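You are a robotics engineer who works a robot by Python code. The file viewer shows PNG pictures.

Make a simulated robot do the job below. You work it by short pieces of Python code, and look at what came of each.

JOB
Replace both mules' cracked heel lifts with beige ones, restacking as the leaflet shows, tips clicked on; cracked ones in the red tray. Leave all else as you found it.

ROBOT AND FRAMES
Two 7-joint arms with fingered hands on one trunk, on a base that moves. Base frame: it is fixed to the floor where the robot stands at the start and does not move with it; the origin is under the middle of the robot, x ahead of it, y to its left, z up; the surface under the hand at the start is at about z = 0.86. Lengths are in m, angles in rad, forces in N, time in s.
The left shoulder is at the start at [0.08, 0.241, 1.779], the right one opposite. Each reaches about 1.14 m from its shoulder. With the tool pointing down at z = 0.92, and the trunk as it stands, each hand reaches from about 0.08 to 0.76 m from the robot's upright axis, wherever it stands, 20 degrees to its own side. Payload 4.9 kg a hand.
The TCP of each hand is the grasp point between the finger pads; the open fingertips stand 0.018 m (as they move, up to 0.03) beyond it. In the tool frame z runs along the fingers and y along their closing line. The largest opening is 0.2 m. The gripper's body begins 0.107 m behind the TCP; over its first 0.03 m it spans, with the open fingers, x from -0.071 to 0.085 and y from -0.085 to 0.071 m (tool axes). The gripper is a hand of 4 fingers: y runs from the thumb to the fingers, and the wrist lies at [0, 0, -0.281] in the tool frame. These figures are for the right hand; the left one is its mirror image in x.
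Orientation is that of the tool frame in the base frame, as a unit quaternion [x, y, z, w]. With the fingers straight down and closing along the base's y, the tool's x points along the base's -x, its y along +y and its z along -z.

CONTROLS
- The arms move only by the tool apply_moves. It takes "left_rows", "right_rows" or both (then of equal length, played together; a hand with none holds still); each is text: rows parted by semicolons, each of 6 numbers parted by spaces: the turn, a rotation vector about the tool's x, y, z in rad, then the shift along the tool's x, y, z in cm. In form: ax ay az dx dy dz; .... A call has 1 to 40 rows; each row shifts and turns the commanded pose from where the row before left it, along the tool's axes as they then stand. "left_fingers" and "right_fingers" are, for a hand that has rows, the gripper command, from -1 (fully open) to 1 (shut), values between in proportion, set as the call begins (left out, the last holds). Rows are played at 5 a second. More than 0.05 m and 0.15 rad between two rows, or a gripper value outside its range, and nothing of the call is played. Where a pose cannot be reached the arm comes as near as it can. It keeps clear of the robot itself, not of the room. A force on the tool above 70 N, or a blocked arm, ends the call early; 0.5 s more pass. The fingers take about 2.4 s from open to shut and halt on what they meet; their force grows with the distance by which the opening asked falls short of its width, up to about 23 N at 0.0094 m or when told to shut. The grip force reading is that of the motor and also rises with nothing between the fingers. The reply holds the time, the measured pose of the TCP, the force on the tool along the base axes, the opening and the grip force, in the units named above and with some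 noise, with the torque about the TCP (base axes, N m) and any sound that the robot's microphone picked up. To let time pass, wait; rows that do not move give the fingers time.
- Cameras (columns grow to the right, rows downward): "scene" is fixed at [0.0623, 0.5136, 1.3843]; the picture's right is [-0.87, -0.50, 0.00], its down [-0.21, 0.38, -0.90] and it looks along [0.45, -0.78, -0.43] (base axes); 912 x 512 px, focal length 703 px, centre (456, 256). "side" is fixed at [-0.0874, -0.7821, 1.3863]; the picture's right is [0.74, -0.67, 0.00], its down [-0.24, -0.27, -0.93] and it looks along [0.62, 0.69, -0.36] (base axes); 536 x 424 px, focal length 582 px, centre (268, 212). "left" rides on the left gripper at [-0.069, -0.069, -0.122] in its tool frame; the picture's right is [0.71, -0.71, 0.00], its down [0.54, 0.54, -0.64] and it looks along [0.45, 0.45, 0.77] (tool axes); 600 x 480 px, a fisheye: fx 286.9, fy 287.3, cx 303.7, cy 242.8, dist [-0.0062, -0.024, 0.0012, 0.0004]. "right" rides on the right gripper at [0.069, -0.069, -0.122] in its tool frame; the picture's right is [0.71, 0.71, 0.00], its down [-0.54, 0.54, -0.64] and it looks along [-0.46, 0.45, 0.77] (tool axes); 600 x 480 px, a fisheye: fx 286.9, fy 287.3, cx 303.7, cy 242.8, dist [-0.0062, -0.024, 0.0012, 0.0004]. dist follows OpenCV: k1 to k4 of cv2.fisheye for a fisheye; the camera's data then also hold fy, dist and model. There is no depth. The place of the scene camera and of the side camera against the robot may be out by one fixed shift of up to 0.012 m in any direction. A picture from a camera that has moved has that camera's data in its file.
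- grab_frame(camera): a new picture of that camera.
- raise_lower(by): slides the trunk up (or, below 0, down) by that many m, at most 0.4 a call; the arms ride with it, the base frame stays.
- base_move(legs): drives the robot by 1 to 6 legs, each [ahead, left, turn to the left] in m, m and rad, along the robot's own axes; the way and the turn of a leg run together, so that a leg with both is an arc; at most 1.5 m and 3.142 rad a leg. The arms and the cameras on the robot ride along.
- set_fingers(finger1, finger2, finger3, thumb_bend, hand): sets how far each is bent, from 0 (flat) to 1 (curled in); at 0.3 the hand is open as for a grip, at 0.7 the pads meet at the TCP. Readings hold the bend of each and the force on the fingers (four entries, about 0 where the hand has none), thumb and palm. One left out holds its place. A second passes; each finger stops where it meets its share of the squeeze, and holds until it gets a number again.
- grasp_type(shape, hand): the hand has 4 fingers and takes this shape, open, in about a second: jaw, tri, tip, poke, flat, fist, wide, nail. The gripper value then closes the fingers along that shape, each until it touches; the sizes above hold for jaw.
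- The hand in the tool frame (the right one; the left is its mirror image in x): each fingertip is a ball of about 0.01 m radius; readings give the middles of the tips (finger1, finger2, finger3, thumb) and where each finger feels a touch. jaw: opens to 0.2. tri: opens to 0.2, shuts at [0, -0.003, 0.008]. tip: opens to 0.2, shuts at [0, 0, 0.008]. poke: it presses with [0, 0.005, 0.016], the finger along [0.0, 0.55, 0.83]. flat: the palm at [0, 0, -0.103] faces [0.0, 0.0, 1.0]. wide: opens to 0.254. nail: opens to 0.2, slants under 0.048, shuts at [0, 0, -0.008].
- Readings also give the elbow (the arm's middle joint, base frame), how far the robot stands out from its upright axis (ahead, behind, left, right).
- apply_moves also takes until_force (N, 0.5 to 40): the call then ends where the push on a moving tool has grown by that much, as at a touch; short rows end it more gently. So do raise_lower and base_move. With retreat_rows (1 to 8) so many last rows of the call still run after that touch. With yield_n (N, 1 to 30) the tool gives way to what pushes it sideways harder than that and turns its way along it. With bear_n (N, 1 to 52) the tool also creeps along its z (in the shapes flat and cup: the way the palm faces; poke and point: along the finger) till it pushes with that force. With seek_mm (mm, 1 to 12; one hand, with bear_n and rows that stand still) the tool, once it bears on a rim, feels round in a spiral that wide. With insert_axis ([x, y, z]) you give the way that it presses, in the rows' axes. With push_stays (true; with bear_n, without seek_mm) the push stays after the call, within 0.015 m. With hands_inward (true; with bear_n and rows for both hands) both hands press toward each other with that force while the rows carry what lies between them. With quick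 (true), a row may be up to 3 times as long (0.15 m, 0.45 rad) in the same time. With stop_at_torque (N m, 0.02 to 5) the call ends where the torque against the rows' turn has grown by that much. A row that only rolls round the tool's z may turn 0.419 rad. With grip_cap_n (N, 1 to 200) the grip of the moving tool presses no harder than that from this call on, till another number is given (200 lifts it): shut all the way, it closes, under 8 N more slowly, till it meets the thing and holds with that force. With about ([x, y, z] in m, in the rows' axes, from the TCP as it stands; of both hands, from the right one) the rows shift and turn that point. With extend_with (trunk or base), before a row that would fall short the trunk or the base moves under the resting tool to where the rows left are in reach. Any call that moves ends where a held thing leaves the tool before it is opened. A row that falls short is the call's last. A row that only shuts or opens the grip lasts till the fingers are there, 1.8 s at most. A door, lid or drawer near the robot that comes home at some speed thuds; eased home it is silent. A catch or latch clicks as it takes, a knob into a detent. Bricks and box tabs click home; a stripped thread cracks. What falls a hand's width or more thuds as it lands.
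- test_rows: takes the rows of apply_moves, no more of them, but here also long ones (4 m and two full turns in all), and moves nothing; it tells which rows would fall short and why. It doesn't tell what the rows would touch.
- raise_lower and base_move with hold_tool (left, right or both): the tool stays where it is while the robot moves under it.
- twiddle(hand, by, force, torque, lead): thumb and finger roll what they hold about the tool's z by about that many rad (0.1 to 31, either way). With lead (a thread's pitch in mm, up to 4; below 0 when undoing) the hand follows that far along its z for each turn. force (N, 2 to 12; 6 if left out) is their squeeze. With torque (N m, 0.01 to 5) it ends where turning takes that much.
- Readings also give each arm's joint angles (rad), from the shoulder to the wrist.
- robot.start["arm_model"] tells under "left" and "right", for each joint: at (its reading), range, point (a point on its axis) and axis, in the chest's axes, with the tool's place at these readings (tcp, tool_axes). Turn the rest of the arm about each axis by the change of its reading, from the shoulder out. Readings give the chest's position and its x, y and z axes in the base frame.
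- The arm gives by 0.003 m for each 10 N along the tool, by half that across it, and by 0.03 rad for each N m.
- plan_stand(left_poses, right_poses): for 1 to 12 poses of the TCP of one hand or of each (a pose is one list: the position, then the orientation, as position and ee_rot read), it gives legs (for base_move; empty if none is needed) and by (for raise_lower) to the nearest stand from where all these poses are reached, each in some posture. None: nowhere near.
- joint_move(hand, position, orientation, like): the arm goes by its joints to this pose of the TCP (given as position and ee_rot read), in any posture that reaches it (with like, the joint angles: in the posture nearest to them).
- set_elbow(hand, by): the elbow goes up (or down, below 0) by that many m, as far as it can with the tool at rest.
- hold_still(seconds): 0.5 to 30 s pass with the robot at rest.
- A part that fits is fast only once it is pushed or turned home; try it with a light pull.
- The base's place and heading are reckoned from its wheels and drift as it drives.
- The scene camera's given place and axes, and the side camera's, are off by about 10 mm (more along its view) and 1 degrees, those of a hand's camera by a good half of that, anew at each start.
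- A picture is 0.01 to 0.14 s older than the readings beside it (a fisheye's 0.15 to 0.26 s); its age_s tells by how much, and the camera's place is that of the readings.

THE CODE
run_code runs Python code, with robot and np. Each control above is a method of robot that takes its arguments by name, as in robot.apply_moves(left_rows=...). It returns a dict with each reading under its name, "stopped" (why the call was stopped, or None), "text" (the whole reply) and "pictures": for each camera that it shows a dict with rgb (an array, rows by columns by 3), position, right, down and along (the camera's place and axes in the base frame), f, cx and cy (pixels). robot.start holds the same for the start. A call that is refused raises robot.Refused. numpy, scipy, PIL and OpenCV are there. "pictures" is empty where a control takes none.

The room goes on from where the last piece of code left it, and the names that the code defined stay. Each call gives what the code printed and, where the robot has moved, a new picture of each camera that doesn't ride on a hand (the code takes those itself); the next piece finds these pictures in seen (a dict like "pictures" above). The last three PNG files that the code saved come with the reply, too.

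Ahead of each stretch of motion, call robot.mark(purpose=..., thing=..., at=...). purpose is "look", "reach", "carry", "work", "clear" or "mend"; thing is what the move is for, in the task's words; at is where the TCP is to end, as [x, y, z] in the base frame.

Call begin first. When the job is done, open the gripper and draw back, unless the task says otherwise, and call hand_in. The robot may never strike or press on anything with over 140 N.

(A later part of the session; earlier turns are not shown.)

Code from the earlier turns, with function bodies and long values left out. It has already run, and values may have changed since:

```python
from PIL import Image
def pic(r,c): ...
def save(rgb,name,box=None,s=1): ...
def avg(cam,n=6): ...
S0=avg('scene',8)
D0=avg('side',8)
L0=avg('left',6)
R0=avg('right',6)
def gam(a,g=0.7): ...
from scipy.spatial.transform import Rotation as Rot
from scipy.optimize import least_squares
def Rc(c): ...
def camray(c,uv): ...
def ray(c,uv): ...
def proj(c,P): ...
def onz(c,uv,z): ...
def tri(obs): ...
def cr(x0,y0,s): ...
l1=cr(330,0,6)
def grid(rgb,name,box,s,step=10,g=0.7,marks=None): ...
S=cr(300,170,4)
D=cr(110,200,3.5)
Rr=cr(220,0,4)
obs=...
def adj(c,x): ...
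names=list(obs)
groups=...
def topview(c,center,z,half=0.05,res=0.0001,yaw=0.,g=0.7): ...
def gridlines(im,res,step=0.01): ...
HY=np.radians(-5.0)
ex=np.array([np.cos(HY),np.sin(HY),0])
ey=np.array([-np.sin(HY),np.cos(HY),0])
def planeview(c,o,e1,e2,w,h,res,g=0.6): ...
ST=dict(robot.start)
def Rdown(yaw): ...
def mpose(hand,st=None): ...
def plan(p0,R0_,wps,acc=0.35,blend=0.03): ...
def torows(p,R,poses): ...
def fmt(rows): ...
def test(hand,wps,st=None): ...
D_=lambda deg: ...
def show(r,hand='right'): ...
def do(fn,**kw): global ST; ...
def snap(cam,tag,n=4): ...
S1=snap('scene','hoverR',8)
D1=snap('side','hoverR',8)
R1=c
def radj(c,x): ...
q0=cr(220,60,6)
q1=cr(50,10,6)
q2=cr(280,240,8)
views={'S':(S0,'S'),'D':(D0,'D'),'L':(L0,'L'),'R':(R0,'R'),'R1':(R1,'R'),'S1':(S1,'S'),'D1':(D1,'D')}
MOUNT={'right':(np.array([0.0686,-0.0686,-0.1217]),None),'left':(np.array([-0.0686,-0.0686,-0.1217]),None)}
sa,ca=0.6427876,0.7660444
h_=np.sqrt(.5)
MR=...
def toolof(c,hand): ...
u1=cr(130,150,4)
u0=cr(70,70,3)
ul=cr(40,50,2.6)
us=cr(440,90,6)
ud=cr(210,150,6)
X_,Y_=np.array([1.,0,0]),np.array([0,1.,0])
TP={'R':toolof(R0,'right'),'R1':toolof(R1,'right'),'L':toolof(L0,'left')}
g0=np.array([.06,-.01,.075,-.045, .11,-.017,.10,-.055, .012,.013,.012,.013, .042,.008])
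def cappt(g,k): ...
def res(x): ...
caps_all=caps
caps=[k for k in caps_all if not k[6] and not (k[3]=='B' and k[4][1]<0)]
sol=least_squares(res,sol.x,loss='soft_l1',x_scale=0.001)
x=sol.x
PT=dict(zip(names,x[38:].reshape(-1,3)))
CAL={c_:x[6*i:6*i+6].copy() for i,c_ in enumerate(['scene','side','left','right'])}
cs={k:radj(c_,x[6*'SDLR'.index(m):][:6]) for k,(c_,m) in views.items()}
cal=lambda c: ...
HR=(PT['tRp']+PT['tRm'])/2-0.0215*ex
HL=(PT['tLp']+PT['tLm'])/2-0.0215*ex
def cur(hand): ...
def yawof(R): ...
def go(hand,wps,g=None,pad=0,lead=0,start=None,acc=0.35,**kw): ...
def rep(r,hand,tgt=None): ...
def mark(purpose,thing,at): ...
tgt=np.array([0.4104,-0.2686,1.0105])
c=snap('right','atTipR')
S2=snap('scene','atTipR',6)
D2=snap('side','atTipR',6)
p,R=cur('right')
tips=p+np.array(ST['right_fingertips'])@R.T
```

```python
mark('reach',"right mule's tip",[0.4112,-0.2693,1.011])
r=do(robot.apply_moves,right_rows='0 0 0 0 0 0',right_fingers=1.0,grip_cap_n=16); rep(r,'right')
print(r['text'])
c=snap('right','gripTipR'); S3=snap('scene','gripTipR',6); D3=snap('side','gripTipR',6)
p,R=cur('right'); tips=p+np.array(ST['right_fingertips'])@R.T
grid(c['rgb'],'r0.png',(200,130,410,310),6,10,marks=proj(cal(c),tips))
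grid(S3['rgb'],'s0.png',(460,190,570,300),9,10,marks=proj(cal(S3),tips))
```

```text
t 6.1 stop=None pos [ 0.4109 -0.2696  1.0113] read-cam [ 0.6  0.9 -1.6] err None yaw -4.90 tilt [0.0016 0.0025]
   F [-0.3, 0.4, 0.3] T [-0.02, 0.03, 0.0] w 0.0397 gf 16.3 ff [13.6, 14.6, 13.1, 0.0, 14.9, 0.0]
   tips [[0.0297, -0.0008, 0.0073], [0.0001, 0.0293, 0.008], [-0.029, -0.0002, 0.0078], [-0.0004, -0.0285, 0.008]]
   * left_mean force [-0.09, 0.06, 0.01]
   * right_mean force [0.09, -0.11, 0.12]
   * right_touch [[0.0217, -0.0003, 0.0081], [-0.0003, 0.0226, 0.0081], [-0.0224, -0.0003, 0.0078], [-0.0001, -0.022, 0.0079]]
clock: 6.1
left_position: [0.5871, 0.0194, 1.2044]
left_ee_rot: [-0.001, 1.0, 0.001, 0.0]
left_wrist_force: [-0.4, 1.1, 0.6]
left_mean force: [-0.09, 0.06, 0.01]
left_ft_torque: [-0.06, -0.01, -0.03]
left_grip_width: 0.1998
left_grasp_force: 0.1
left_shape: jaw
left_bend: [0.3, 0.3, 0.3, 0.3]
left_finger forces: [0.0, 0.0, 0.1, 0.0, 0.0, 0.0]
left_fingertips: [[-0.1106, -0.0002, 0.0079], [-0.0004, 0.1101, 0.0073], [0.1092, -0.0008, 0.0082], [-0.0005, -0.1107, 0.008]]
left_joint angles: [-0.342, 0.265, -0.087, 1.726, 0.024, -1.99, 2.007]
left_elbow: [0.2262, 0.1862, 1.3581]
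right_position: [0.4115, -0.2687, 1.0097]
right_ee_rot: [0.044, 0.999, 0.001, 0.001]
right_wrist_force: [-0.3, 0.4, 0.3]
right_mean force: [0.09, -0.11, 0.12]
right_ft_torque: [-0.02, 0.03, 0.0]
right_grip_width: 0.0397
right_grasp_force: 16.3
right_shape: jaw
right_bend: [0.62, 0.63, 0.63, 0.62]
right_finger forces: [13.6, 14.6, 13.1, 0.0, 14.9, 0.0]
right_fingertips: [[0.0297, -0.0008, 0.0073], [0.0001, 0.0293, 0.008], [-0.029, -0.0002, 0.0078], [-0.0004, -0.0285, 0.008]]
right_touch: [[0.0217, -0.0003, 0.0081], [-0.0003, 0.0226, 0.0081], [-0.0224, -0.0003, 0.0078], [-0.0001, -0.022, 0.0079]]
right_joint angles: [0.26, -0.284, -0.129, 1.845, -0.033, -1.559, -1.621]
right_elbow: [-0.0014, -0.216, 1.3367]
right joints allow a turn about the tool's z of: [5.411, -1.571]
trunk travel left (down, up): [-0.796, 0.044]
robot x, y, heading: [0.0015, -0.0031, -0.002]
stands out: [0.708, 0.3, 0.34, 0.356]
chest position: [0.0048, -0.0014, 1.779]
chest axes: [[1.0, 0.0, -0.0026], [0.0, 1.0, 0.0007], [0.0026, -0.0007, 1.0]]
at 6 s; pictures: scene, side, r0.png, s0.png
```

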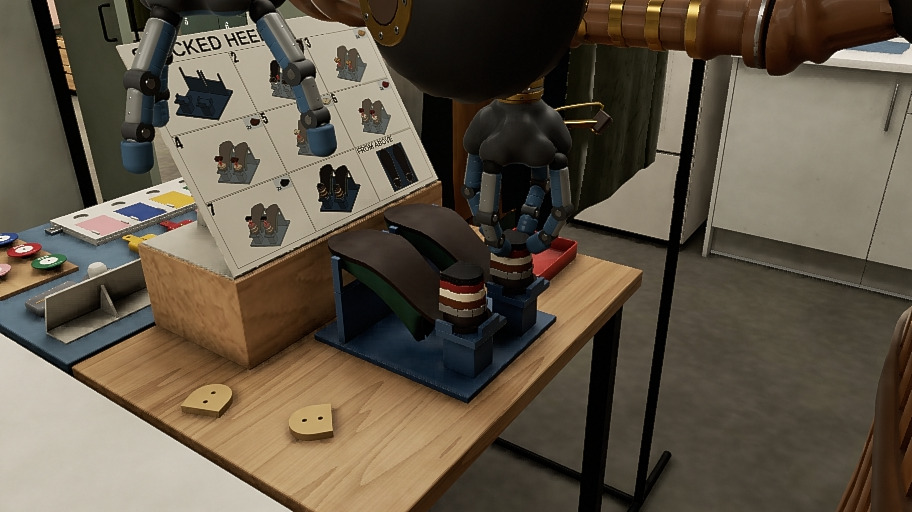

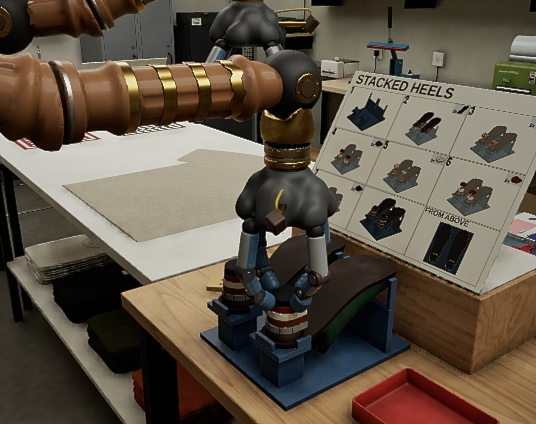

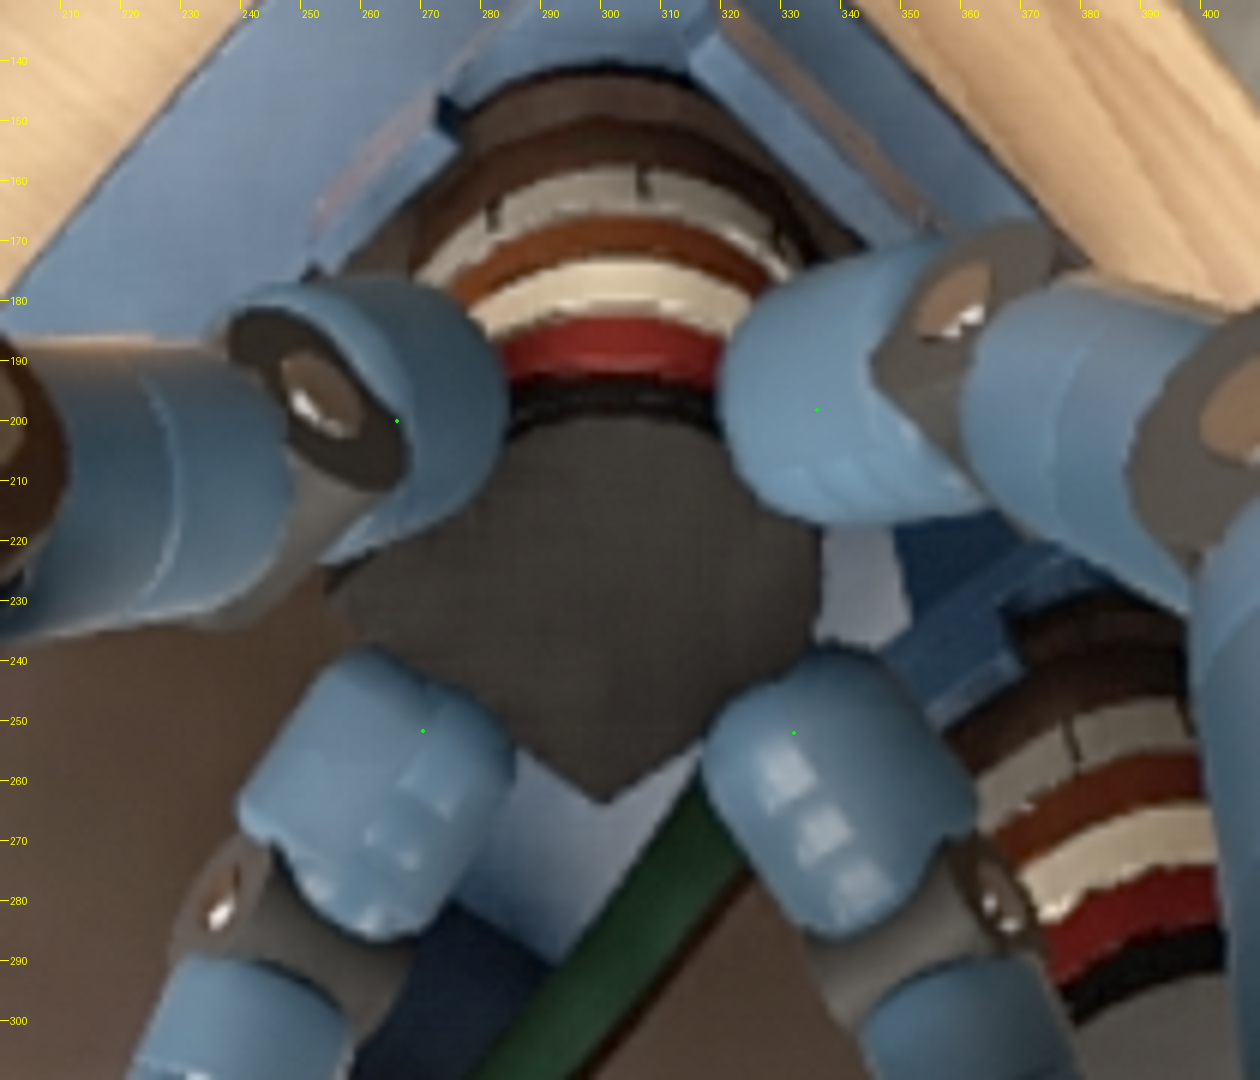

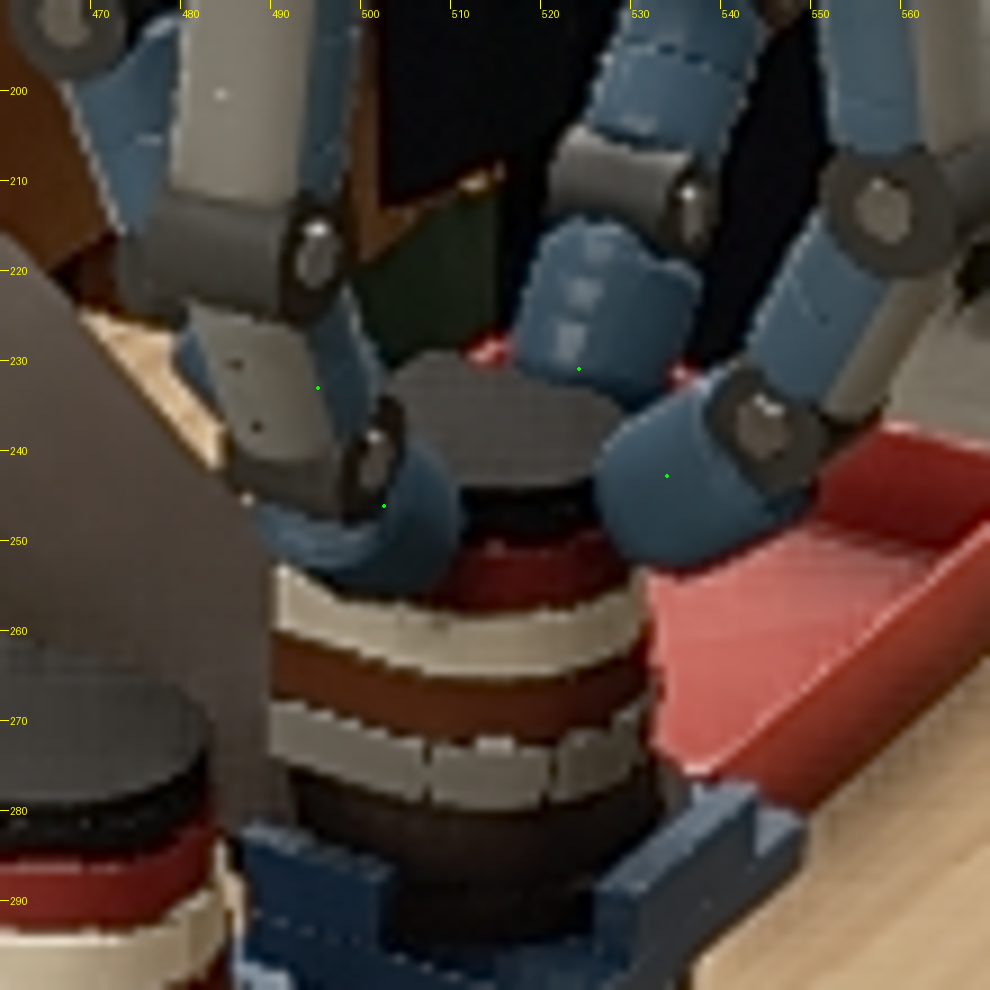

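```python
G_tipR=c
mark('work',"right mule's tip",[0.4112,-0.2693,1.016])
r=do(robot.apply_moves,right_rows=fmt([[0,0,0,0,0,-0.125]]*4+[np.zeros(6)]*3)); rep(r,'right')
c=snap('right','pullTipR'); S4=snap('scene','pullTipR',6); D4=snap('side','pullTipR',6)
grid(c['rgb'],'r0.png',(200,130,410,310),6,10)
def pair(A,B,box,s,name,g=0.7):
    ims=[np.array(Image.fromarray(gam(X['rgb'],g).astype(np.uint8)).crop(box).resize((int((box[2]-box[0])*s),int((box[3]-box[1])*s)),Image.BICUBIC)) for X in (A,B)]
    Image.fromarray(np.hstack(ims)).save(name)
pair(S3,S4,(470,200,560,320),8,'s0.png'); pair(D3,D4,(240,265,330,365),8,'d0.png')
```

```text
t 7.6 stop=None pos [ 0.4109 -0.2691  1.0141] read-cam [-1.6  0.8  1.6] err None yaw -5.04 tilt [0.0015 0.0015]
   F [1.4, 0.6, -3.8] T [0.05, 0.06, 0.04] w 0.0391 gf 15.5 ff [14.1, 14.0, 14.7, 0.0, 14.5, 0.0]
   tips [[0.0297, -0.0008, 0.0073], [-0.0002, 0.0273, 0.0079], [-0.029, -0.0002, 0.0078], [-0.0004, -0.0285, 0.008]]
   * left_mean force [0.12, 0.26, 0.04]
   * right_mean force [2.05, -0.31, -3.43]
   * right_touch [[0.0215, 0.0004, 0.0081], [-0.0003, 0.0217, 0.0072], [-0.0232, 0.0001, 0.0078], [-0.0013, -0.0221, 0.0079]]
at 8 s; pictures: scene, side, r0.png, s0.png, d0.png
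```

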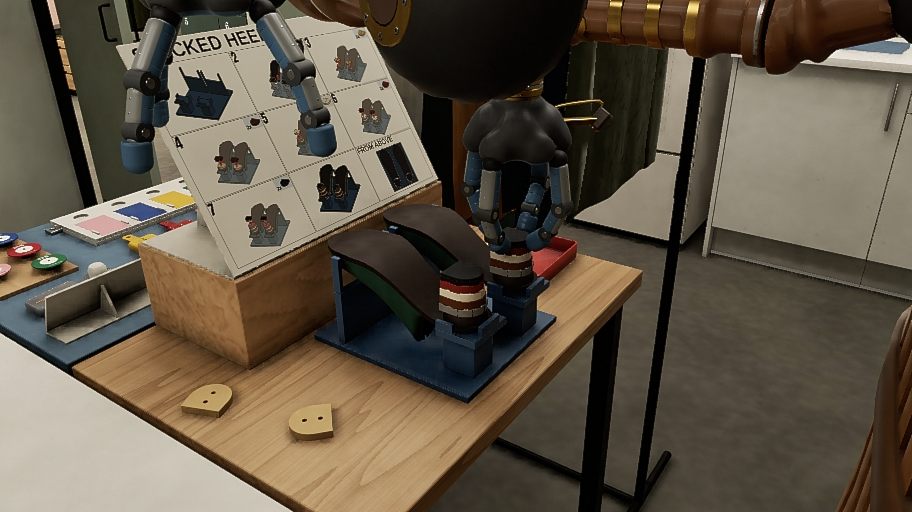

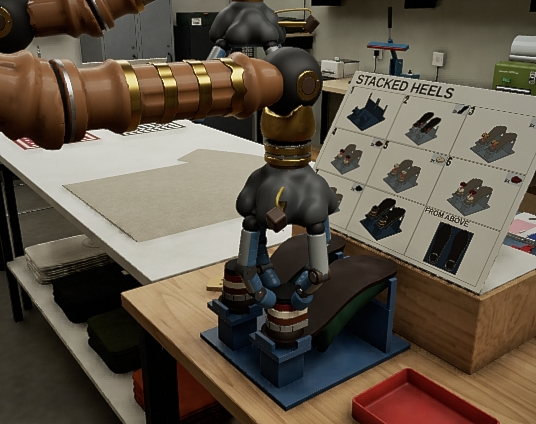

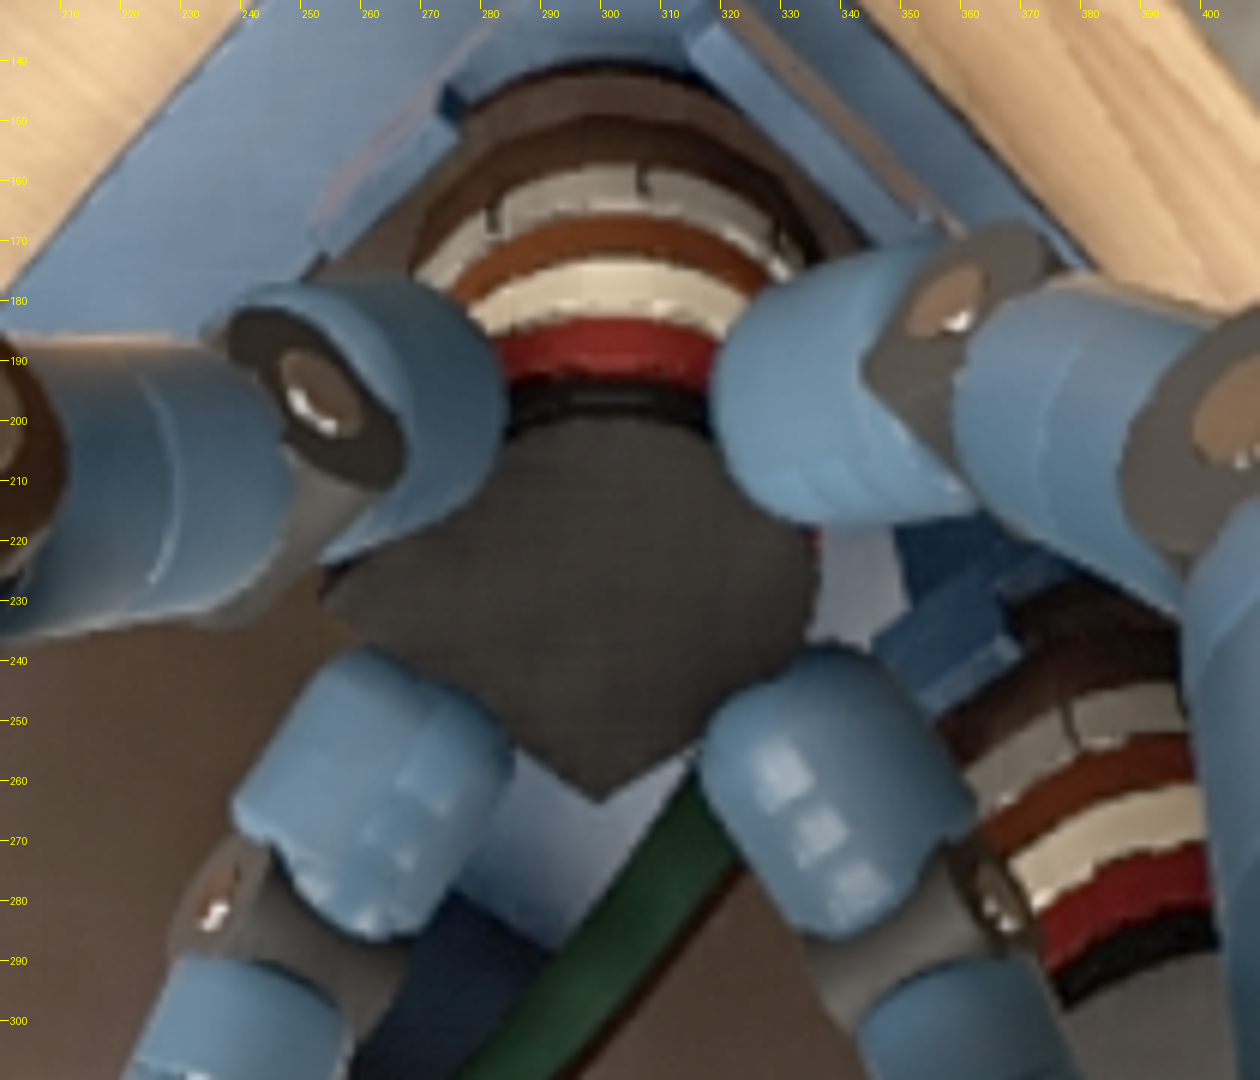

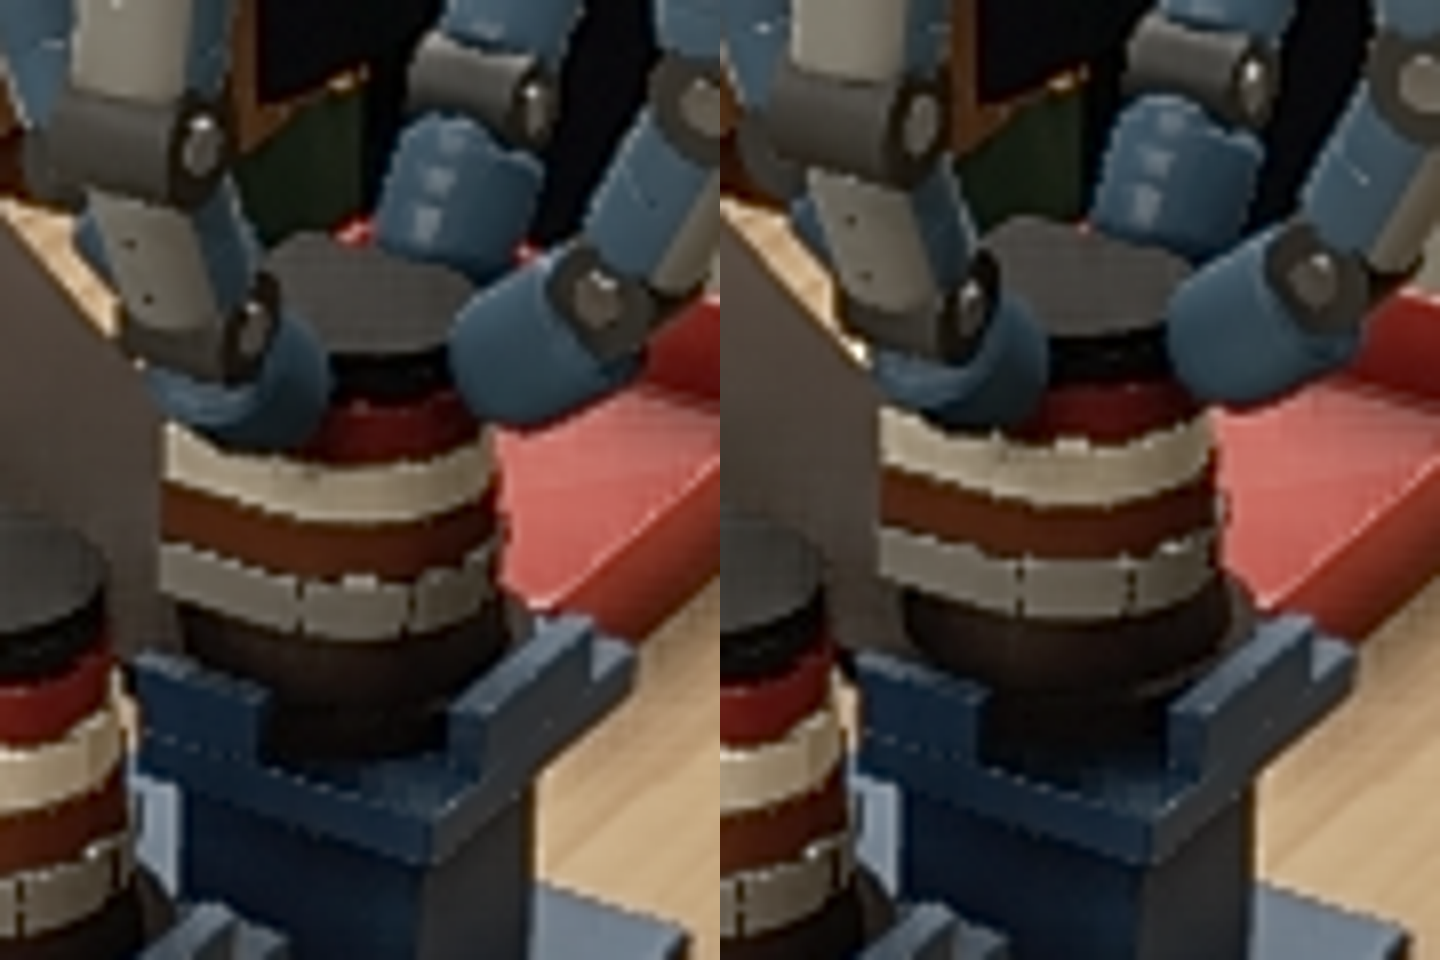

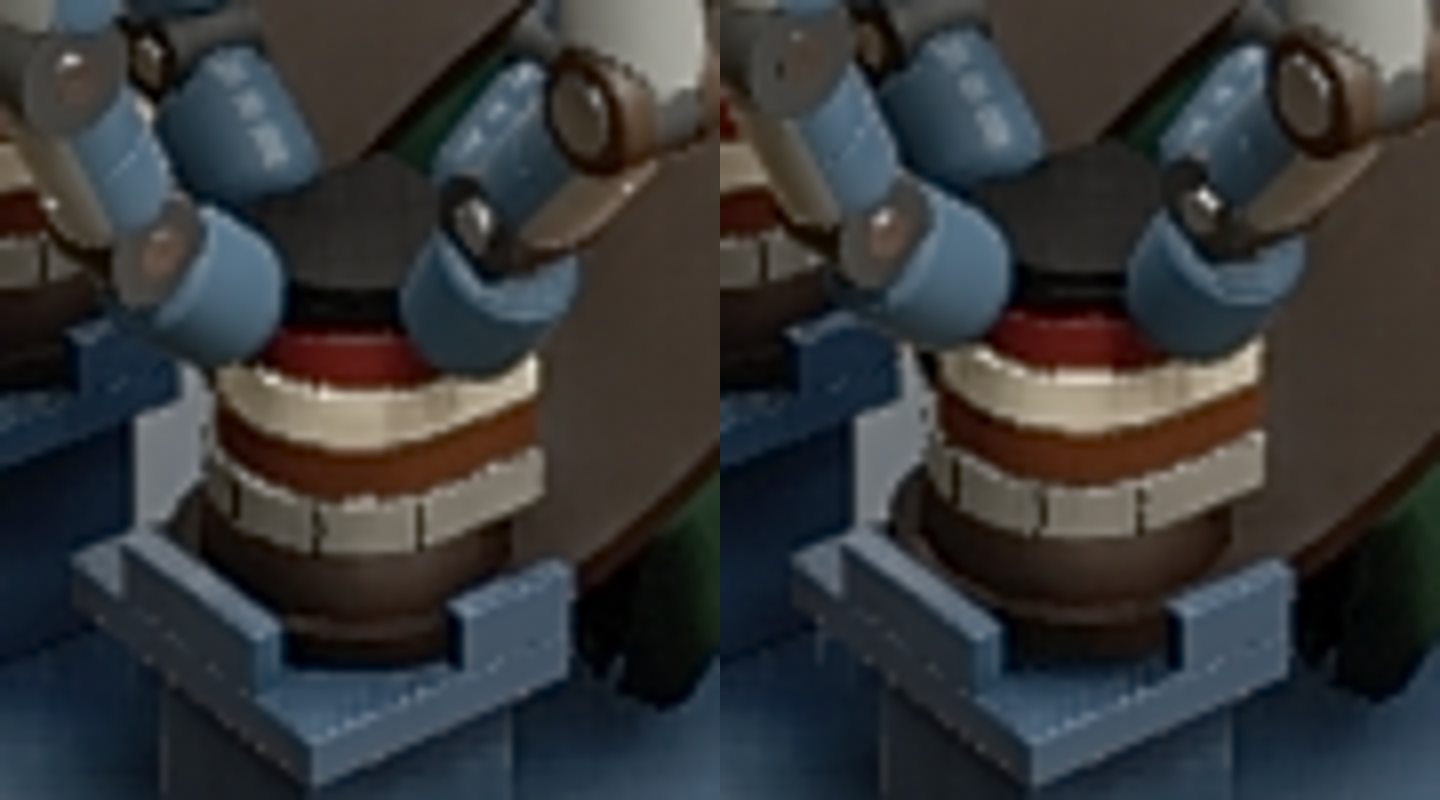

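```python
Sc=radj(S0,CAL['scene']); Dc=radj(D0,CAL['side']); Lc=radj(L0,CAL['left']); R0c=radj(R0,CAL['right'])
# sole edges: left mule's +y edge in scene and left cam; right mule's -y edge in side and right cam
eS=[S(*q) for q in [(116,290),(135,312),(180,334),(230,356),(280,385),(330,424),(380,470),(430,520),(480,565),(535,600)]]
eL=[l1(*q) for q in [(372,0),(370,80),(385,160),(415,225),(450,290),(500,365),(550,425),(600,495),(630,560),(650,620),(680,690)]]
def densify(e,n=30):
    e=np.array(e); t=np.linspace(0,len(e)-1,len(e)*n); return np.stack([np.interp(t,np.arange(len(e)),e[:,i]) for i in (0,1)],1)
def curve(cA,eA,cB,eB,H):
    for uv in eA:
        best=min((tri([(cA,uv),(cB,w)]) for w in densify(eB)),key=lambda t:t[1][0]); q=best[0]-H
        print(np.round([q@ex,q@ey,best[0][2]],4),best[1][0])
curve(Sc,eS,Lc,eL,HL)
eD=[D(*q) for q in [(985,262),(940,280),(900,300),(860,330),(820,368),(780,410),(745,445),(710,472)]]
eR=[Rr(*q) for q in [(425,1190),(450,1135),(500,1090),(560,1050),(620,1003),(680,945),(740,885),(790,835),(820,812)]]
curve(Dc,eD,R0c,eR,HR)
```

```text
[0.1828 0.0406 1.0117] 0.0
[0.1752 0.0406 1.0059] 0.0
[0.1531 0.0437 1.0052] 0.1
[0.1331 0.0428 1.0025] 0.0
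[0.1161 0.0393 0.9956] 0.0
[0.1001 0.0353 0.9847] 0.1
[0.0827 0.033  0.9726] 0.0
[0.0647 0.0316 0.9598] 0.0
[0.0461 0.031  0.9493] 0.1
[0.028  0.0292 0.9411] 1.3
[ 0.1958 -0.0217  0.9838] 0.0
[ 0.1105 -0.0711  1.0209] 0.0
[ 0.0286 -0.1252  1.0602] 0.0
[ 0.023  -0.1127  1.0445] 0.4
[ 0.0233 -0.0935  1.0204] 0.3
[ 0.0275 -0.069   0.99  ] 0.0
[ 0.0315 -0.046   0.9619] 0.0
[ 0.0231 -0.0352  0.9472] 0.0
at 8 s; pictures: none, as the robot has not moved
```

```python
SD=np.array([-0.03,0.02,0.028,0.046,0.065,0.083,0.10,0.116,0.133,0.153,0.18,0.215]); SZ=np.array([0.941,0.941,0.942,0.950,0.961,0.9735,0.9855,0.9965,1.0035,1.007,1.009,1.009]); SW=np.array([0.02,0.029,0.029,0.031,0.032,0.033,0.035,0.039,0.043,0.044,0.04,0.01])
def linkpos(rt):
    # finger joints for a tip radius rt (from the three measured openings)
    k=[0.01,0.029,0.042,0.11]
    return (np.array([rt,0.008]),np.array([np.interp(rt,k,[0.032,0.049,0.0597,0.107]),np.interp(rt,k,[-0.005,-0.009,-0.011,-0.0204])]),
            np.array([np.interp(rt,k,[0.061,0.069,0.0753,0.094]),np.interp(rt,k,[-0.044,-0.047,-0.0498,-0.06])]),np.array([0.054,-0.111]))
def handspheres(hand,rt):
    out=[]; J=linkpos(rt); rad=[0.011,0.013,0.015,0.015]
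    for dx,dy in ((1,0),(0,1),(-1,0),(0,-1)):
        for i,n in ((0,2),(1,4),(2,6)):
            for t in np.arange(n)/n:
                q=J[i]+t*(J[i+1]-J[i]); out.append([q[0]*dx,q[0]*dy,q[1],rad[i]+t*(rad[i+1]-rad[i]),0 if (i==0 and t==0) else 1])
        out.append([0.045*dx,0.045*dy,-0.135,0.028,1])
    out+=[[0,0,-0.15,0.052,1],[0,0,-0.19,0.045,1],[0,0,-0.22,0.045,1],[0,0,-0.25,0.05,1],[0,0,-0.281,0.06,1]]
    sx=1 if hand=='right' else -1
    out+=[[sx*0.074,-0.074,-0.132,0.024,1],[sx*0.055,-0.055,-0.15,0.02,1]]
    return np.array(out)
def place(sp,p,R): o=sp.copy(); o[:,:3]=p+sp[:,:3]@R.T; return o
from scipy.spatial import cKDTree
def envcloud(stackL=1.0046,stackR=1.0046):
    pts=[]
    for H,top in ((HL,stackL),(HR,stackR)):
        H0=np.array([H[0],H[1],0])
        for d_ in np.arange(-0.03,0.215,0.003):
            w=np.interp(d_,SD,SW)
            for y in np.linspace(-w,w,21): pts.append(H0+d_*ex+y*ey+[0,0,np.interp(d_,SD,SZ)])
        for z in np.arange(0.945,top+0.001,0.004):
            for x_ in np.linspace(-0.025,0.024,13):
                for y in np.linspace(-0.025,0.025,13):
                    if x_>0 or np.hypot(x_,y)<0.026: pts.append(H0+x_*ex+y*ey+[0,0,z])
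    e1=PT['Lfr']-PT['Lfl']; e2=PT['Ltl']-PT['Lfl']
    for u in np.linspace(0,1,70):
        for v in np.linspace(0,1,60): pts.append(PT['Lfl']+u*e1+v*e2)
    X0=np.array([0.6645,-0.0145,0]) # box corner near the beige lift
    for z in np.arange(0.86,0.991,0.005):
        for t in np.arange(0,0.43,0.005): pts.append(X0-t*ey+[0,0,z])
        for t in np.arange(0,0.17,0.005): pts.append(X0+t*ex+[0,0,z])
    return np.array(pts)
print('box corner',onz(Sc,(249,368),0.8607),onz(Sc,(236,280),0.9895),onz(Sc,(139,244),0.9895),onz(Lc,(280,51),0.9895))
ENV=cKDTree(envcloud())
def cap_(a_,b_,r,n=12): return np.array([[*(a_+(b_-a_)*t),r,1] for t in np.linspace(0,1,n)])
def holdpose(v,H):
    d_,yo,az,tilt,roll=v
    lean=np.cos(az)*ex+np.sin(az)*ey; axis=np.cross([0,0,1.],lean)
    R=Rot.from_rotvec(axis*tilt).as_matrix()@Rdown(roll)
    tips=np.array([[.0135,0,.008],[0,.0135,.008],[-.0135,0,.008],[0,-.0135,.008]])@R.T
    p=np.array([H[0],H[1],0])+d_*ex+yo*ey
    dd=d_+tips@ex; sl=np.arctan((np.interp(dd+0.005,SD,SZ)-np.interp(dd-0.005,SD,SZ))/0.01)
    zs=np.interp(dd,SD,SZ)+0.0105/np.cos(sl)-tips[:,2]; i=np.argmax(zs); p[2]=zs[i]
    return p,R,dd[i]+0.0105*np.sin(sl[i]),yo+tips[i]@ey
SL=handspheres('left',0.0135)
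def clear(v,H,RS):
    p,R,dc,yc=holdpose(v,H); s_=place(SL,p,R)
    s2=np.vstack([s_,cap_(p-0.281*R[:,2],np.array([0.22,0.19,1.36]),0.055)])
    dh=(np.linalg.norm(s2[:,None,:3]-RS[None,:,:3],axis=2)-s2[:,None,3]-RS[None,:,3]).min()
    m=s_[(s_[:,4]>0)&(SL[:,2]<-0.002)]; de=(ENV.query(m[:,:3])[0]-m[:,3]).min()
    return dh,de,dc,yc
def rightset(H):
    p=np.array([H[0],H[1],1.011]); return np.vstack([place(handspheres('right',0.029),p,Rdown(HY)),cap_(p+[0,0,0.281],np.array([0,-0.216,1.337]),0.055)])
RS=rightset(HR)
from scipy.optimize import differential_evolution
for dmax in (0.07,0.085,0.10,0.115):
    def f(v):
        dh,de,dc,yc=clear(v,HR,RS); return -min(dh-0.008,de*1.5)+5*max(0,dc-dmax)+5*max(0,abs(yc)-0.015)
    o=differential_evolution(f,[(0.05,0.13),(-0.025,0.03),(0,2.2),(0,1.0),(-np.pi,np.pi)],seed=1,maxiter=60,popsize=15,tol=1e-3,polish=False)
    print(dmax,np.round(o.x[:2],4),np.degrees(o.x[2:]).round(0),np.round(clear(o.x,HR,RS),4))
```

```text
box corner [ 0.6705 -0.0223  0.8607] [ 0.6702 -0.0244  0.9895] [ 0.8638 -0.0378  0.9895] [ 0.6663 -0.02    0.9895]
0.07 [ 0.0554 -0.0139] [63. 50. 33.] [-0.003  -0.0074  0.0666 -0.0147]
0.085 [ 0.0723 -0.002 ] [  4.  20. -50.] [-0.002  -0.0067  0.0845  0.0074]
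0.1 [0.0867 0.    ] [  1.  15. -50.] [ 0.0006 -0.005   0.0998  0.0095]
0.115 [0.1019 0.0006] [ 13.  13. 133.] [ 0.0064 -0.0006  0.115   0.0101]
at 8 s; pictures: none, as the robot has not moved
```

```python
def clear2(v,H,RS,hand,elbow,rt=0.0135):
    SH=handspheres(hand,rt); p,R,dc,yc=holdpose(v,H); s_=place(SH,p,R)
    s2=np.vstack([s_,cap_(p-0.281*R[:,2],elbow,0.055)])
    dh=(np.linalg.norm(s2[:,None,:3]-RS[None,:,:3],axis=2)-s2[:,None,3]-RS[None,:,3]).min()
    m=s_[(s_[:,4]>0)&(SH[:,2]<-0.002)]; de=(ENV.query(m[:,:3])[0]-m[:,3]).min()
    return dh,de,dc,yc
def pullset(hand,H,yaw,elbow):
    p=np.array([H[0],H[1],1.011]); return np.vstack([place(handspheres(hand,0.035),p,D_(yaw)),cap_(p+[0,0,0.281],elbow,0.055)])
for yaw in (-95,-185):
  RS=pullset('left',HR,yaw,np.array([0.2,0.08,1.36]))
  for dmax in (0.06,0.075,0.09):
    def f(v):
        dh,de,dc,yc=clear2(v,HR,RS,'right',np.array([0.1,-0.4,1.35])); return -min(dh-0.008,de*2.5)+5*max(0,dc-dmax)+5*max(0,abs(yc)-0.008)
    o=differential_evolution(f,[(0.04,0.13),(-0.03,0.025),(-2.0,0),(0,1.25),(-np.pi,np.pi)],seed=1,maxiter=40,popsize=12,tol=1e-3,polish=False)
    print(yaw,dmax,np.round(o.x[:2],4),np.degrees(o.x[2:]).round(0),np.round(clear2(o.x,HR,RS,'right',np.array([0.1,-0.4,1.35])),4))
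```

```text
-95 0.06 [ 0.0505 -0.0167] [-45.  72. -13.] [-0.0004 -0.0025  0.0584 -0.008 ]
-95 0.075 [0.0516 0.0071] [-51.  52.  48.] [-0.0075 -0.0061  0.0604  0.0078]
-95 0.09 [ 0.0758 -0.0175] [-46.  71. -93.] [ 0.003  -0.002   0.0858 -0.0072]
-185 0.06 [ 0.0505 -0.0167] [-45.  72. -13.] [-0.0004 -0.0025  0.0584 -0.008 ]
-185 0.075 [0.0516 0.0071] [-51.  52.  48.] [-0.0075 -0.0061  0.0604  0.0078]
-185 0.09 [ 0.0758 -0.0175] [-46.  71. -93.] [ 0.003  -0.002   0.0858 -0.0072]
at 8 s; pictures: none, as the robot has not moved
```

```python
def handspheres4(hand,rts):
    out=[]; rad=[0.011,0.013,0.015,0.015]
    sx=1 if hand=='right' else -1
    for f_,((dx,dy),rt) in enumerate(zip(((sx,0),(0,1),(-sx,0),(0,-1)),rts)):
        J=linkpos(rt)
        for i,n in ((0,2),(1,4),(2,6)):
            for t in np.arange(n)/n:
                q=J[i]+t*(J[i+1]-J[i]); out.append([q[0]*dx,q[0]*dy,q[1],rad[i]+t*(rad[i+1]-rad[i]),-(f_+1) if i==0 else 1])
        out.append([0.045*dx,0.045*dy,-0.135,0.028,1])
    out+=[[0,0,-0.15,0.052,1],[0,0,-0.19,0.045,1],[0,0,-0.22,0.045,1],[0,0,-0.25,0.05,1],[0,0,-0.281,0.06,1]]
    out+=[[sx*0.074,-0.074,-0.132,0.024,1],[sx*0.055,-0.055,-0.15,0.02,1]]
    return np.array(out)
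def envfull(**k):
    pts=list(envcloud(**k))
    for H in (HL,HR):
        H0=np.array([H[0],H[1],0])
        for d_ in np.arange(0.05,0.215,0.005):
            w=np.interp(d_,SD,SW)
            for z in np.arange(np.interp(d_,SD,SZ)-0.05,np.interp(d_,SD,SZ),0.005):
                for sg in (-1,1): pts.append(H0+d_*ex+sg*w*ey+[0,0,z])
        for z in np.arange(0.87,0.999,0.004):
            for sg in (-1,1):
                for dd in (0.162,0.172): pts.append(H0+dd*ex+sg*0.052*ey+[0,0,z])
        for x_ in np.arange(-0.04,0.027,0.004):
            for y in np.arange(-0.038,0.039,0.004): pts.append(H0+x_*ex+y*ey+[0,0,0.944])
    for x_ in np.arange(0.3,0.7,0.006):
        for y in np.arange(-0.56,0.25,0.006): pts.append([x_,y,0.869 if -0.345<y<-0.095 and 0.365<x_<0.64 else 0.861])
    T=[PT['tr%d'%i] for i in (1,2,3,4,1)]
    for i in range(4):
        for t in np.linspace(0,1,40): pts.append(T[i]+t*(T[i+1]-T[i]))
    return cKDTree(np.array(pts))
ENV=envfull()
def hold1(v,H,hand,fi):
    d_,yo,az,tilt,roll,rt,ro=v
    lean=np.cos(az)*ex+np.sin(az)*ey; R=Rot.from_rotvec(np.cross([0,0,1.],lean)*tilt).as_matrix()@Rdown(roll)
    rts=[ro]*4; rts[fi]=rt; SH=handspheres4(hand,rts); tip=SH[13*fi,:3]
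    sl=np.arctan((np.interp(d_+0.005,SD,SZ)-np.interp(d_-0.005,SD,SZ))/0.01)
    cpt=np.array([H[0],H[1],np.interp(d_,SD,SZ)])+d_*ex+yo*ey+0.0105*(np.cos(sl)*np.array([0,0,1.])-np.sin(sl)*ex)
    return cpt-R@tip,R,SH
def clear1(v,H,hand,fi,RS,elbow):
    p,R,SH=hold1(v,H,hand,fi); s_=place(SH,p,R)
    s2=np.vstack([s_,cap_(p-0.281*R[:,2],elbow,0.055)])
    dh=(np.linalg.norm(s2[:,None,:3]-RS[None,:,:3],axis=2)-s2[:,None,3]-RS[None,:,3]).min()
    m=np.ones(len(s_),bool); m[13*fi:13*fi+4]=False
    dd=ENV.query(s_[:,:3])[0]-s_[:,3]
    q=(s_[:,:3]-[0,0,0]); under=0
    for Hh in (HL,HR):
        dx=(q-Hh)@ex; dy=(q-Hh)@ey; ins=(dx>-0.03)&(dx<0.215)&(abs(dy)<np.interp(dx,SD,SW))&(q[:,2]<np.interp(dx,SD,SZ)); under+=ins.sum()
    under+=(q[:,2]<0.865).sum()
    return dh,dd[m].min()-0.01*under,dd[13*fi+2:13*fi+4].min()
RS_R=pullset('right',HR,-5,np.array([0,-0.216,1.337])); RS_L=pullset('left',HR,-95,np.array([0.2,0.08,1.36]))
best={}
for nm,hand,RS,el,azr in (('left on R','left',RS_R,np.array([0.22,0.19,1.36]),(-1.0,3.1)),('right on R','right',RS_L,np.array([0.1,-0.4,1.35]),(-2.5,0.5))):
  for dmax in (0.065,0.085,0.105):
   for same in (True,False):
    def f(v):
        v=v.copy()
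        if same: v[6]=v[5]
        dh,de,dt=clear1(v,HR,hand,1,RS,el); return -min(dh-0.005,de,dt*4)
    o=differential_evolution(f,[(0.04,dmax),(-0.015,0.015),azr,(0,1.0),(-np.pi,np.pi),(0.0135,0.11),(0.0135,0.11)],seed=2,maxiter=70,popsize=14,tol=1e-3,polish=False)
    v=o.x.copy()
    if same: v[6]=v[5]
    best[nm,dmax,same]=v
    print(nm,dmax,same,np.round(v[:2],4),np.degrees(v[2:5]).round(0),v[5:].round(3),np.round(clear1(v,HR,hand,1,RS,el),4))
```

```text
left on R 0.065 True [ 0.065  -0.0147] [ 8. 39.  1.] [0.109 0.109] [0.0143 0.0094 0.0053]
left on R 0.065 False [ 0.0648 -0.015 ] [ 9. 40. -2.] [0.11  0.044] [0.0144 0.0094 0.0051]
left on R 0.085 True [ 0.0849 -0.0146] [14. 36. -3.] [0.109 0.109] [0.0192 0.0142 0.0072]
left on R 0.085 False [0.0849 0.0149] [49. 42.  3.] [0.11  0.016] [0.0211 0.0161 0.0082]
left on R 0.105 True [ 0.105 -0.013] [38. 33.  3.] [0.077 0.077] [0.0237 0.0187 0.0079]
left on R 0.105 False [0.105 0.015] [41. 35.  1.] [0.109 0.024] [0.029  0.0243 0.0119]
right on R 0.065 True [ 0.0643 -0.0147] [-70.  54. -27.] [0.066 0.066] [0.0177 0.0131 0.007 ]
right on R 0.065 False [ 0.0405 -0.015 ] [-74.  57. -63.] [0.11  0.032] [0.0242 0.0221 0.0086]
right on R 0.085 True [ 0.085 -0.015] [-49.  36.  -6.] [0.11 0.11] [0.0211 0.0162 0.0094]
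right on R 0.085 False [ 0.0831 -0.015 ] [-67.  55. -43.] [0.11  0.017] [0.0236 0.0187 0.0062]
right on R 0.105 True [ 0.105 -0.015] [-42.  29. -12.] [0.11 0.11] [0.0288 0.0239 0.0129]
right on R 0.105 False [ 0.105 -0.015] [-22.  29. -14.] [0.11  0.044] [0.029  0.024  0.0125]
at 8 s; pictures: none, as the robot has not moved
```

```python
def elbow_of(p,R,sh):
    w=p-0.281*R[:,2]; dv=w-sh; L_=np.linalg.norm(dv); u=dv/L_; a_=min(L_/2+0.002,0.44); hh=np.sqrt(max(0.447**2-a_**2,0))
    dn=np.array([0,0,-1.]); dn=dn-u*(u@dn); dn/=np.linalg.norm(dn); return sh+u*a_+dn*hh,L_
shL=np.array([0.08,0.241,1.779]); shR=np.array([0.08,-0.241,1.779])
for dmax in (0.07,0.09,0.11):
  for seed in (1,2):
    def f(v):
        p,R,SH=hold1(v,HR,'left',1); el,L_=elbow_of(p,R,shL)
        dh,de,dt=clear1(v,HR,'left',1,RS_R,el); return -min(dh-0.005,de,dt*4)+max(0,L_-0.86)+max(0,-0.01-(p-0.14*R[:,2]-HR)@ey)
    o=differential_evolution(f,[(0.04,dmax),(-0.015,0.018),(-1.0,3.1),(0,1.2),(-np.pi,np.pi),(0.0135,0.11),(0.0135,0.11)],seed=seed,maxiter=80,popsize=16,tol=1e-3,polish=False)
    v=o.x; best['lr',dmax,seed]=v; p,R,SH=hold1(v,HR,'left',1)
    print(dmax,np.round(v[:2],4),np.degrees(v[2:5]).round(0),v[5:].round(3),np.round(clear1(v,HR,'left',1,RS_R,elbow_of(p,R,shL)[0]),4),p)
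```

```text
0.07 [0.0648 0.0176] [ 97.  20. 139.] [0.11 0.11] [0.0122 0.0071 0.0185] [ 0.5435 -0.176   0.9493]
0.07 [0.0582 0.0168] [ 60.  52. -11.] [0.08 0.03] [0.0135 0.0091 0.0025] [ 0.4691 -0.3067  1.0283]
0.09 [0.0898 0.0177] [97. 68. 45.] [0.109 0.014] [0.0246 0.0218 0.0104] [ 0.5701 -0.2785  1.0646]
0.09 [0.0491 0.0141] [63. 55. -6.] [0.083 0.021] [0.0134 0.0095 0.0027] [ 0.4668 -0.3085  1.0271]
0.11 [0.11   0.0178] [95. 54. 39.] [0.11  0.014] [0.0321 0.0271 0.0131] [ 0.5844 -0.3042  1.0747]
0.11 [0.1098 0.0179] [86. 48. 29.] [0.109 0.018] [0.0322 0.0272 0.0138] [ 0.5737 -0.3221  1.0703]
at 8 s; pictures: none, as the robot has not moved
```

```python
RS_R2=np.vstack([pullset('right',HR,-5,np.array([0,-0.216,1.337]))+[0,0,dz,0,0] for dz in (0,0.02)])
cands={}
for fi in range(4):
    def f(u):
        v=np.array([0.092,0.008,u[0],u[1],u[2],0.11,0.02])
        p,R,SH=hold1(v,HR,'left',fi); el,L_=elbow_of(p,R,shL)
        dh,de,dt=clear1(v,HR,'left',fi,RS_R2,el); return -min(dh-0.005,de,dt*3)+max(0,L_-0.84)
    o=differential_evolution(f,[(0.8,2.4),(0.5,1.3),(-np.pi,np.pi)],seed=1,maxiter=30,popsize=14,tol=1e-3,polish=False)
    v=np.array([0.092,0.008,*o.x,0.11,0.02]); p,R,SH=hold1(v,HR,'left',fi); cands[fi]=v
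    print(fi,np.degrees(v[2:5]).round(0),np.round(clear1(v,HR,'left',fi,RS_R2,elbow_of(p,R,shL)[0]),4),p,'down in tool',R.T@[0,0,-1])
    p0,R0_=cur('left'); ps=plan(p0,R0_,[(p+[0,0.08,0.08],R,0.2),(p+[0,0,0.03],R,0.1),(p,R,0.05)])
    print('  ',len(ps),robot.test_rows(left_rows=fmt(torows(p0,R0_,ps[:40])))['text'])
```

```text
0 [ 83.  56. 120.] [0.0207 0.0159 0.0097] [ 0.5611 -0.322   1.0603] down in tool [-0.612  -0.5522  0.5662]
   25 every row is in reach
left fingertips at the last pose, as now bent (base frame): [[0.496, -0.269, 0.99], [0.471, -0.353, 1.118], [0.622, -0.389, 1.125], [0.647, -0.304, 0.997]]
1 [96. 74. 42.] [0.0221 0.0171 0.0061] [ 0.5687 -0.2817  1.0711] down in tool [-0.6263  0.7317  0.269 ]
   20 every row is in reach
left fingertips at the last pose, as now bent (base frame): [[0.651, -0.269, 1.002], [0.496, -0.269, 0.99], [0.485, -0.31, 1.14], [0.64, -0.311, 1.151]]
2 [ 96.  74. -48.] [0.0221 0.0171 0.006 ] [ 0.5685 -0.2816  1.0713] down in tool [0.7335 0.6248 0.2676]
   20 every row is in reach
left fingertips at the last pose, as now bent (base frame): [[0.639, -0.311, 1.152], [0.651, -0.269, 1.003], [0.496, -0.269, 0.99], [0.484, -0.31, 1.14]]
3 [  96.   74. -136.] [0.022  0.017  0.0061] [ 0.5712 -0.2806  1.0691] down in tool [ 0.6469 -0.7135  0.269 ]
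   28 every row is in reach
left fingertips at the last pose, as now bent (base frame): [[0.49, -0.311, 1.14], [0.645, -0.308, 1.147], [0.652, -0.267, 0.998], [0.497, -0.269, 0.99]]
at 8 s; pictures: scene, side
```

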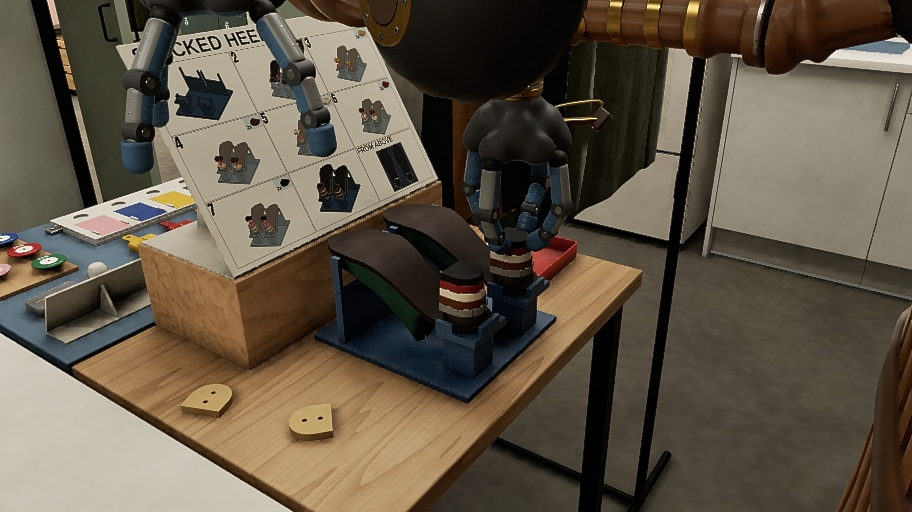

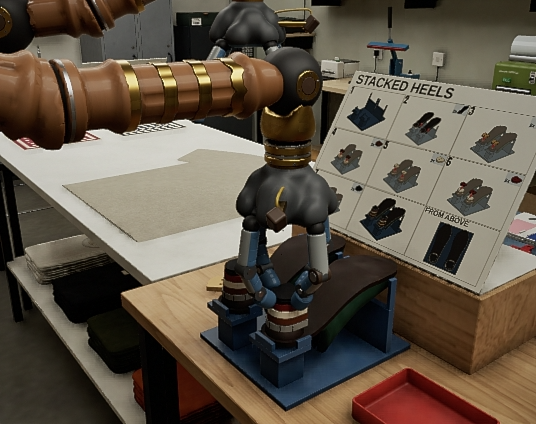

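```python
for az in (80,92,104):
  for tilt in (50,58,66):
    out=[]
    for roll in (20,30,40,50):
        v=np.array([0.092,0.008,*np.radians([az,tilt,roll]),0.11,0.02]); p,R,SH=hold1(v,HR,'left',1)
        out.append(np.round(1000*np.array(clear1(v,HR,'left',1,RS_R2,elbow_of(p,R,shL)[0]))).astype(int).tolist())
    print(az,tilt,out)
def pathclear(poses,SH,other,skip=()):
    out=[]
    for p,R in poses:
        s_=place(SH,p,R); m=np.ones(len(s_),bool); m[list(skip)]=False
        de=(ENV.query(s_[m,:3])[0]-s_[m,3]).min()
        dh=(np.linalg.norm(s_[:,None,:3]-other[None,:,:3],axis=2)-s_[:,None,3]-other[None,:,3]).min() if other is not None else 1
        out.append((int(1000*de),int(1000*dh)))
    return out
```

```text
80 50 [[10, 21, 11], [20, 13, 11], [20, -11, 10], [21, -45, 10]]
80 58 [[5, 17, 8], [22, 5, 8], [22, -20, 7], [22, -41, 7]]
80 66 [[6, 13, 5], [22, -4, 5], [22, -17, 4], [22, -47, 4]]
92 50 [[-12, 26, 14], [9, 25, 13], [19, 16, 13], [19, 2, 13]]
92 58 [[-15, 23, 12], [5, 22, 11], [20, 19, 11], [20, -1, 10]]
92 66 [[-19, 20, 9], [2, 19, 8], [21, 17, 8], [22, -8, 7]]
104 50 [[-35, 31, 17], [-15, 30, 16], [6, 29, 16], [16, 19, 16]]
104 58 [[-29, 29, 15], [-18, 27, 14], [3, 26, 14], [18, 22, 14]]
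104 66 [[-20, 26, 12], [-23, 25, 12], [-1, 24, 12], [19, 23, 11]]
at 8 s; pictures: none, as the robot has not moved
```

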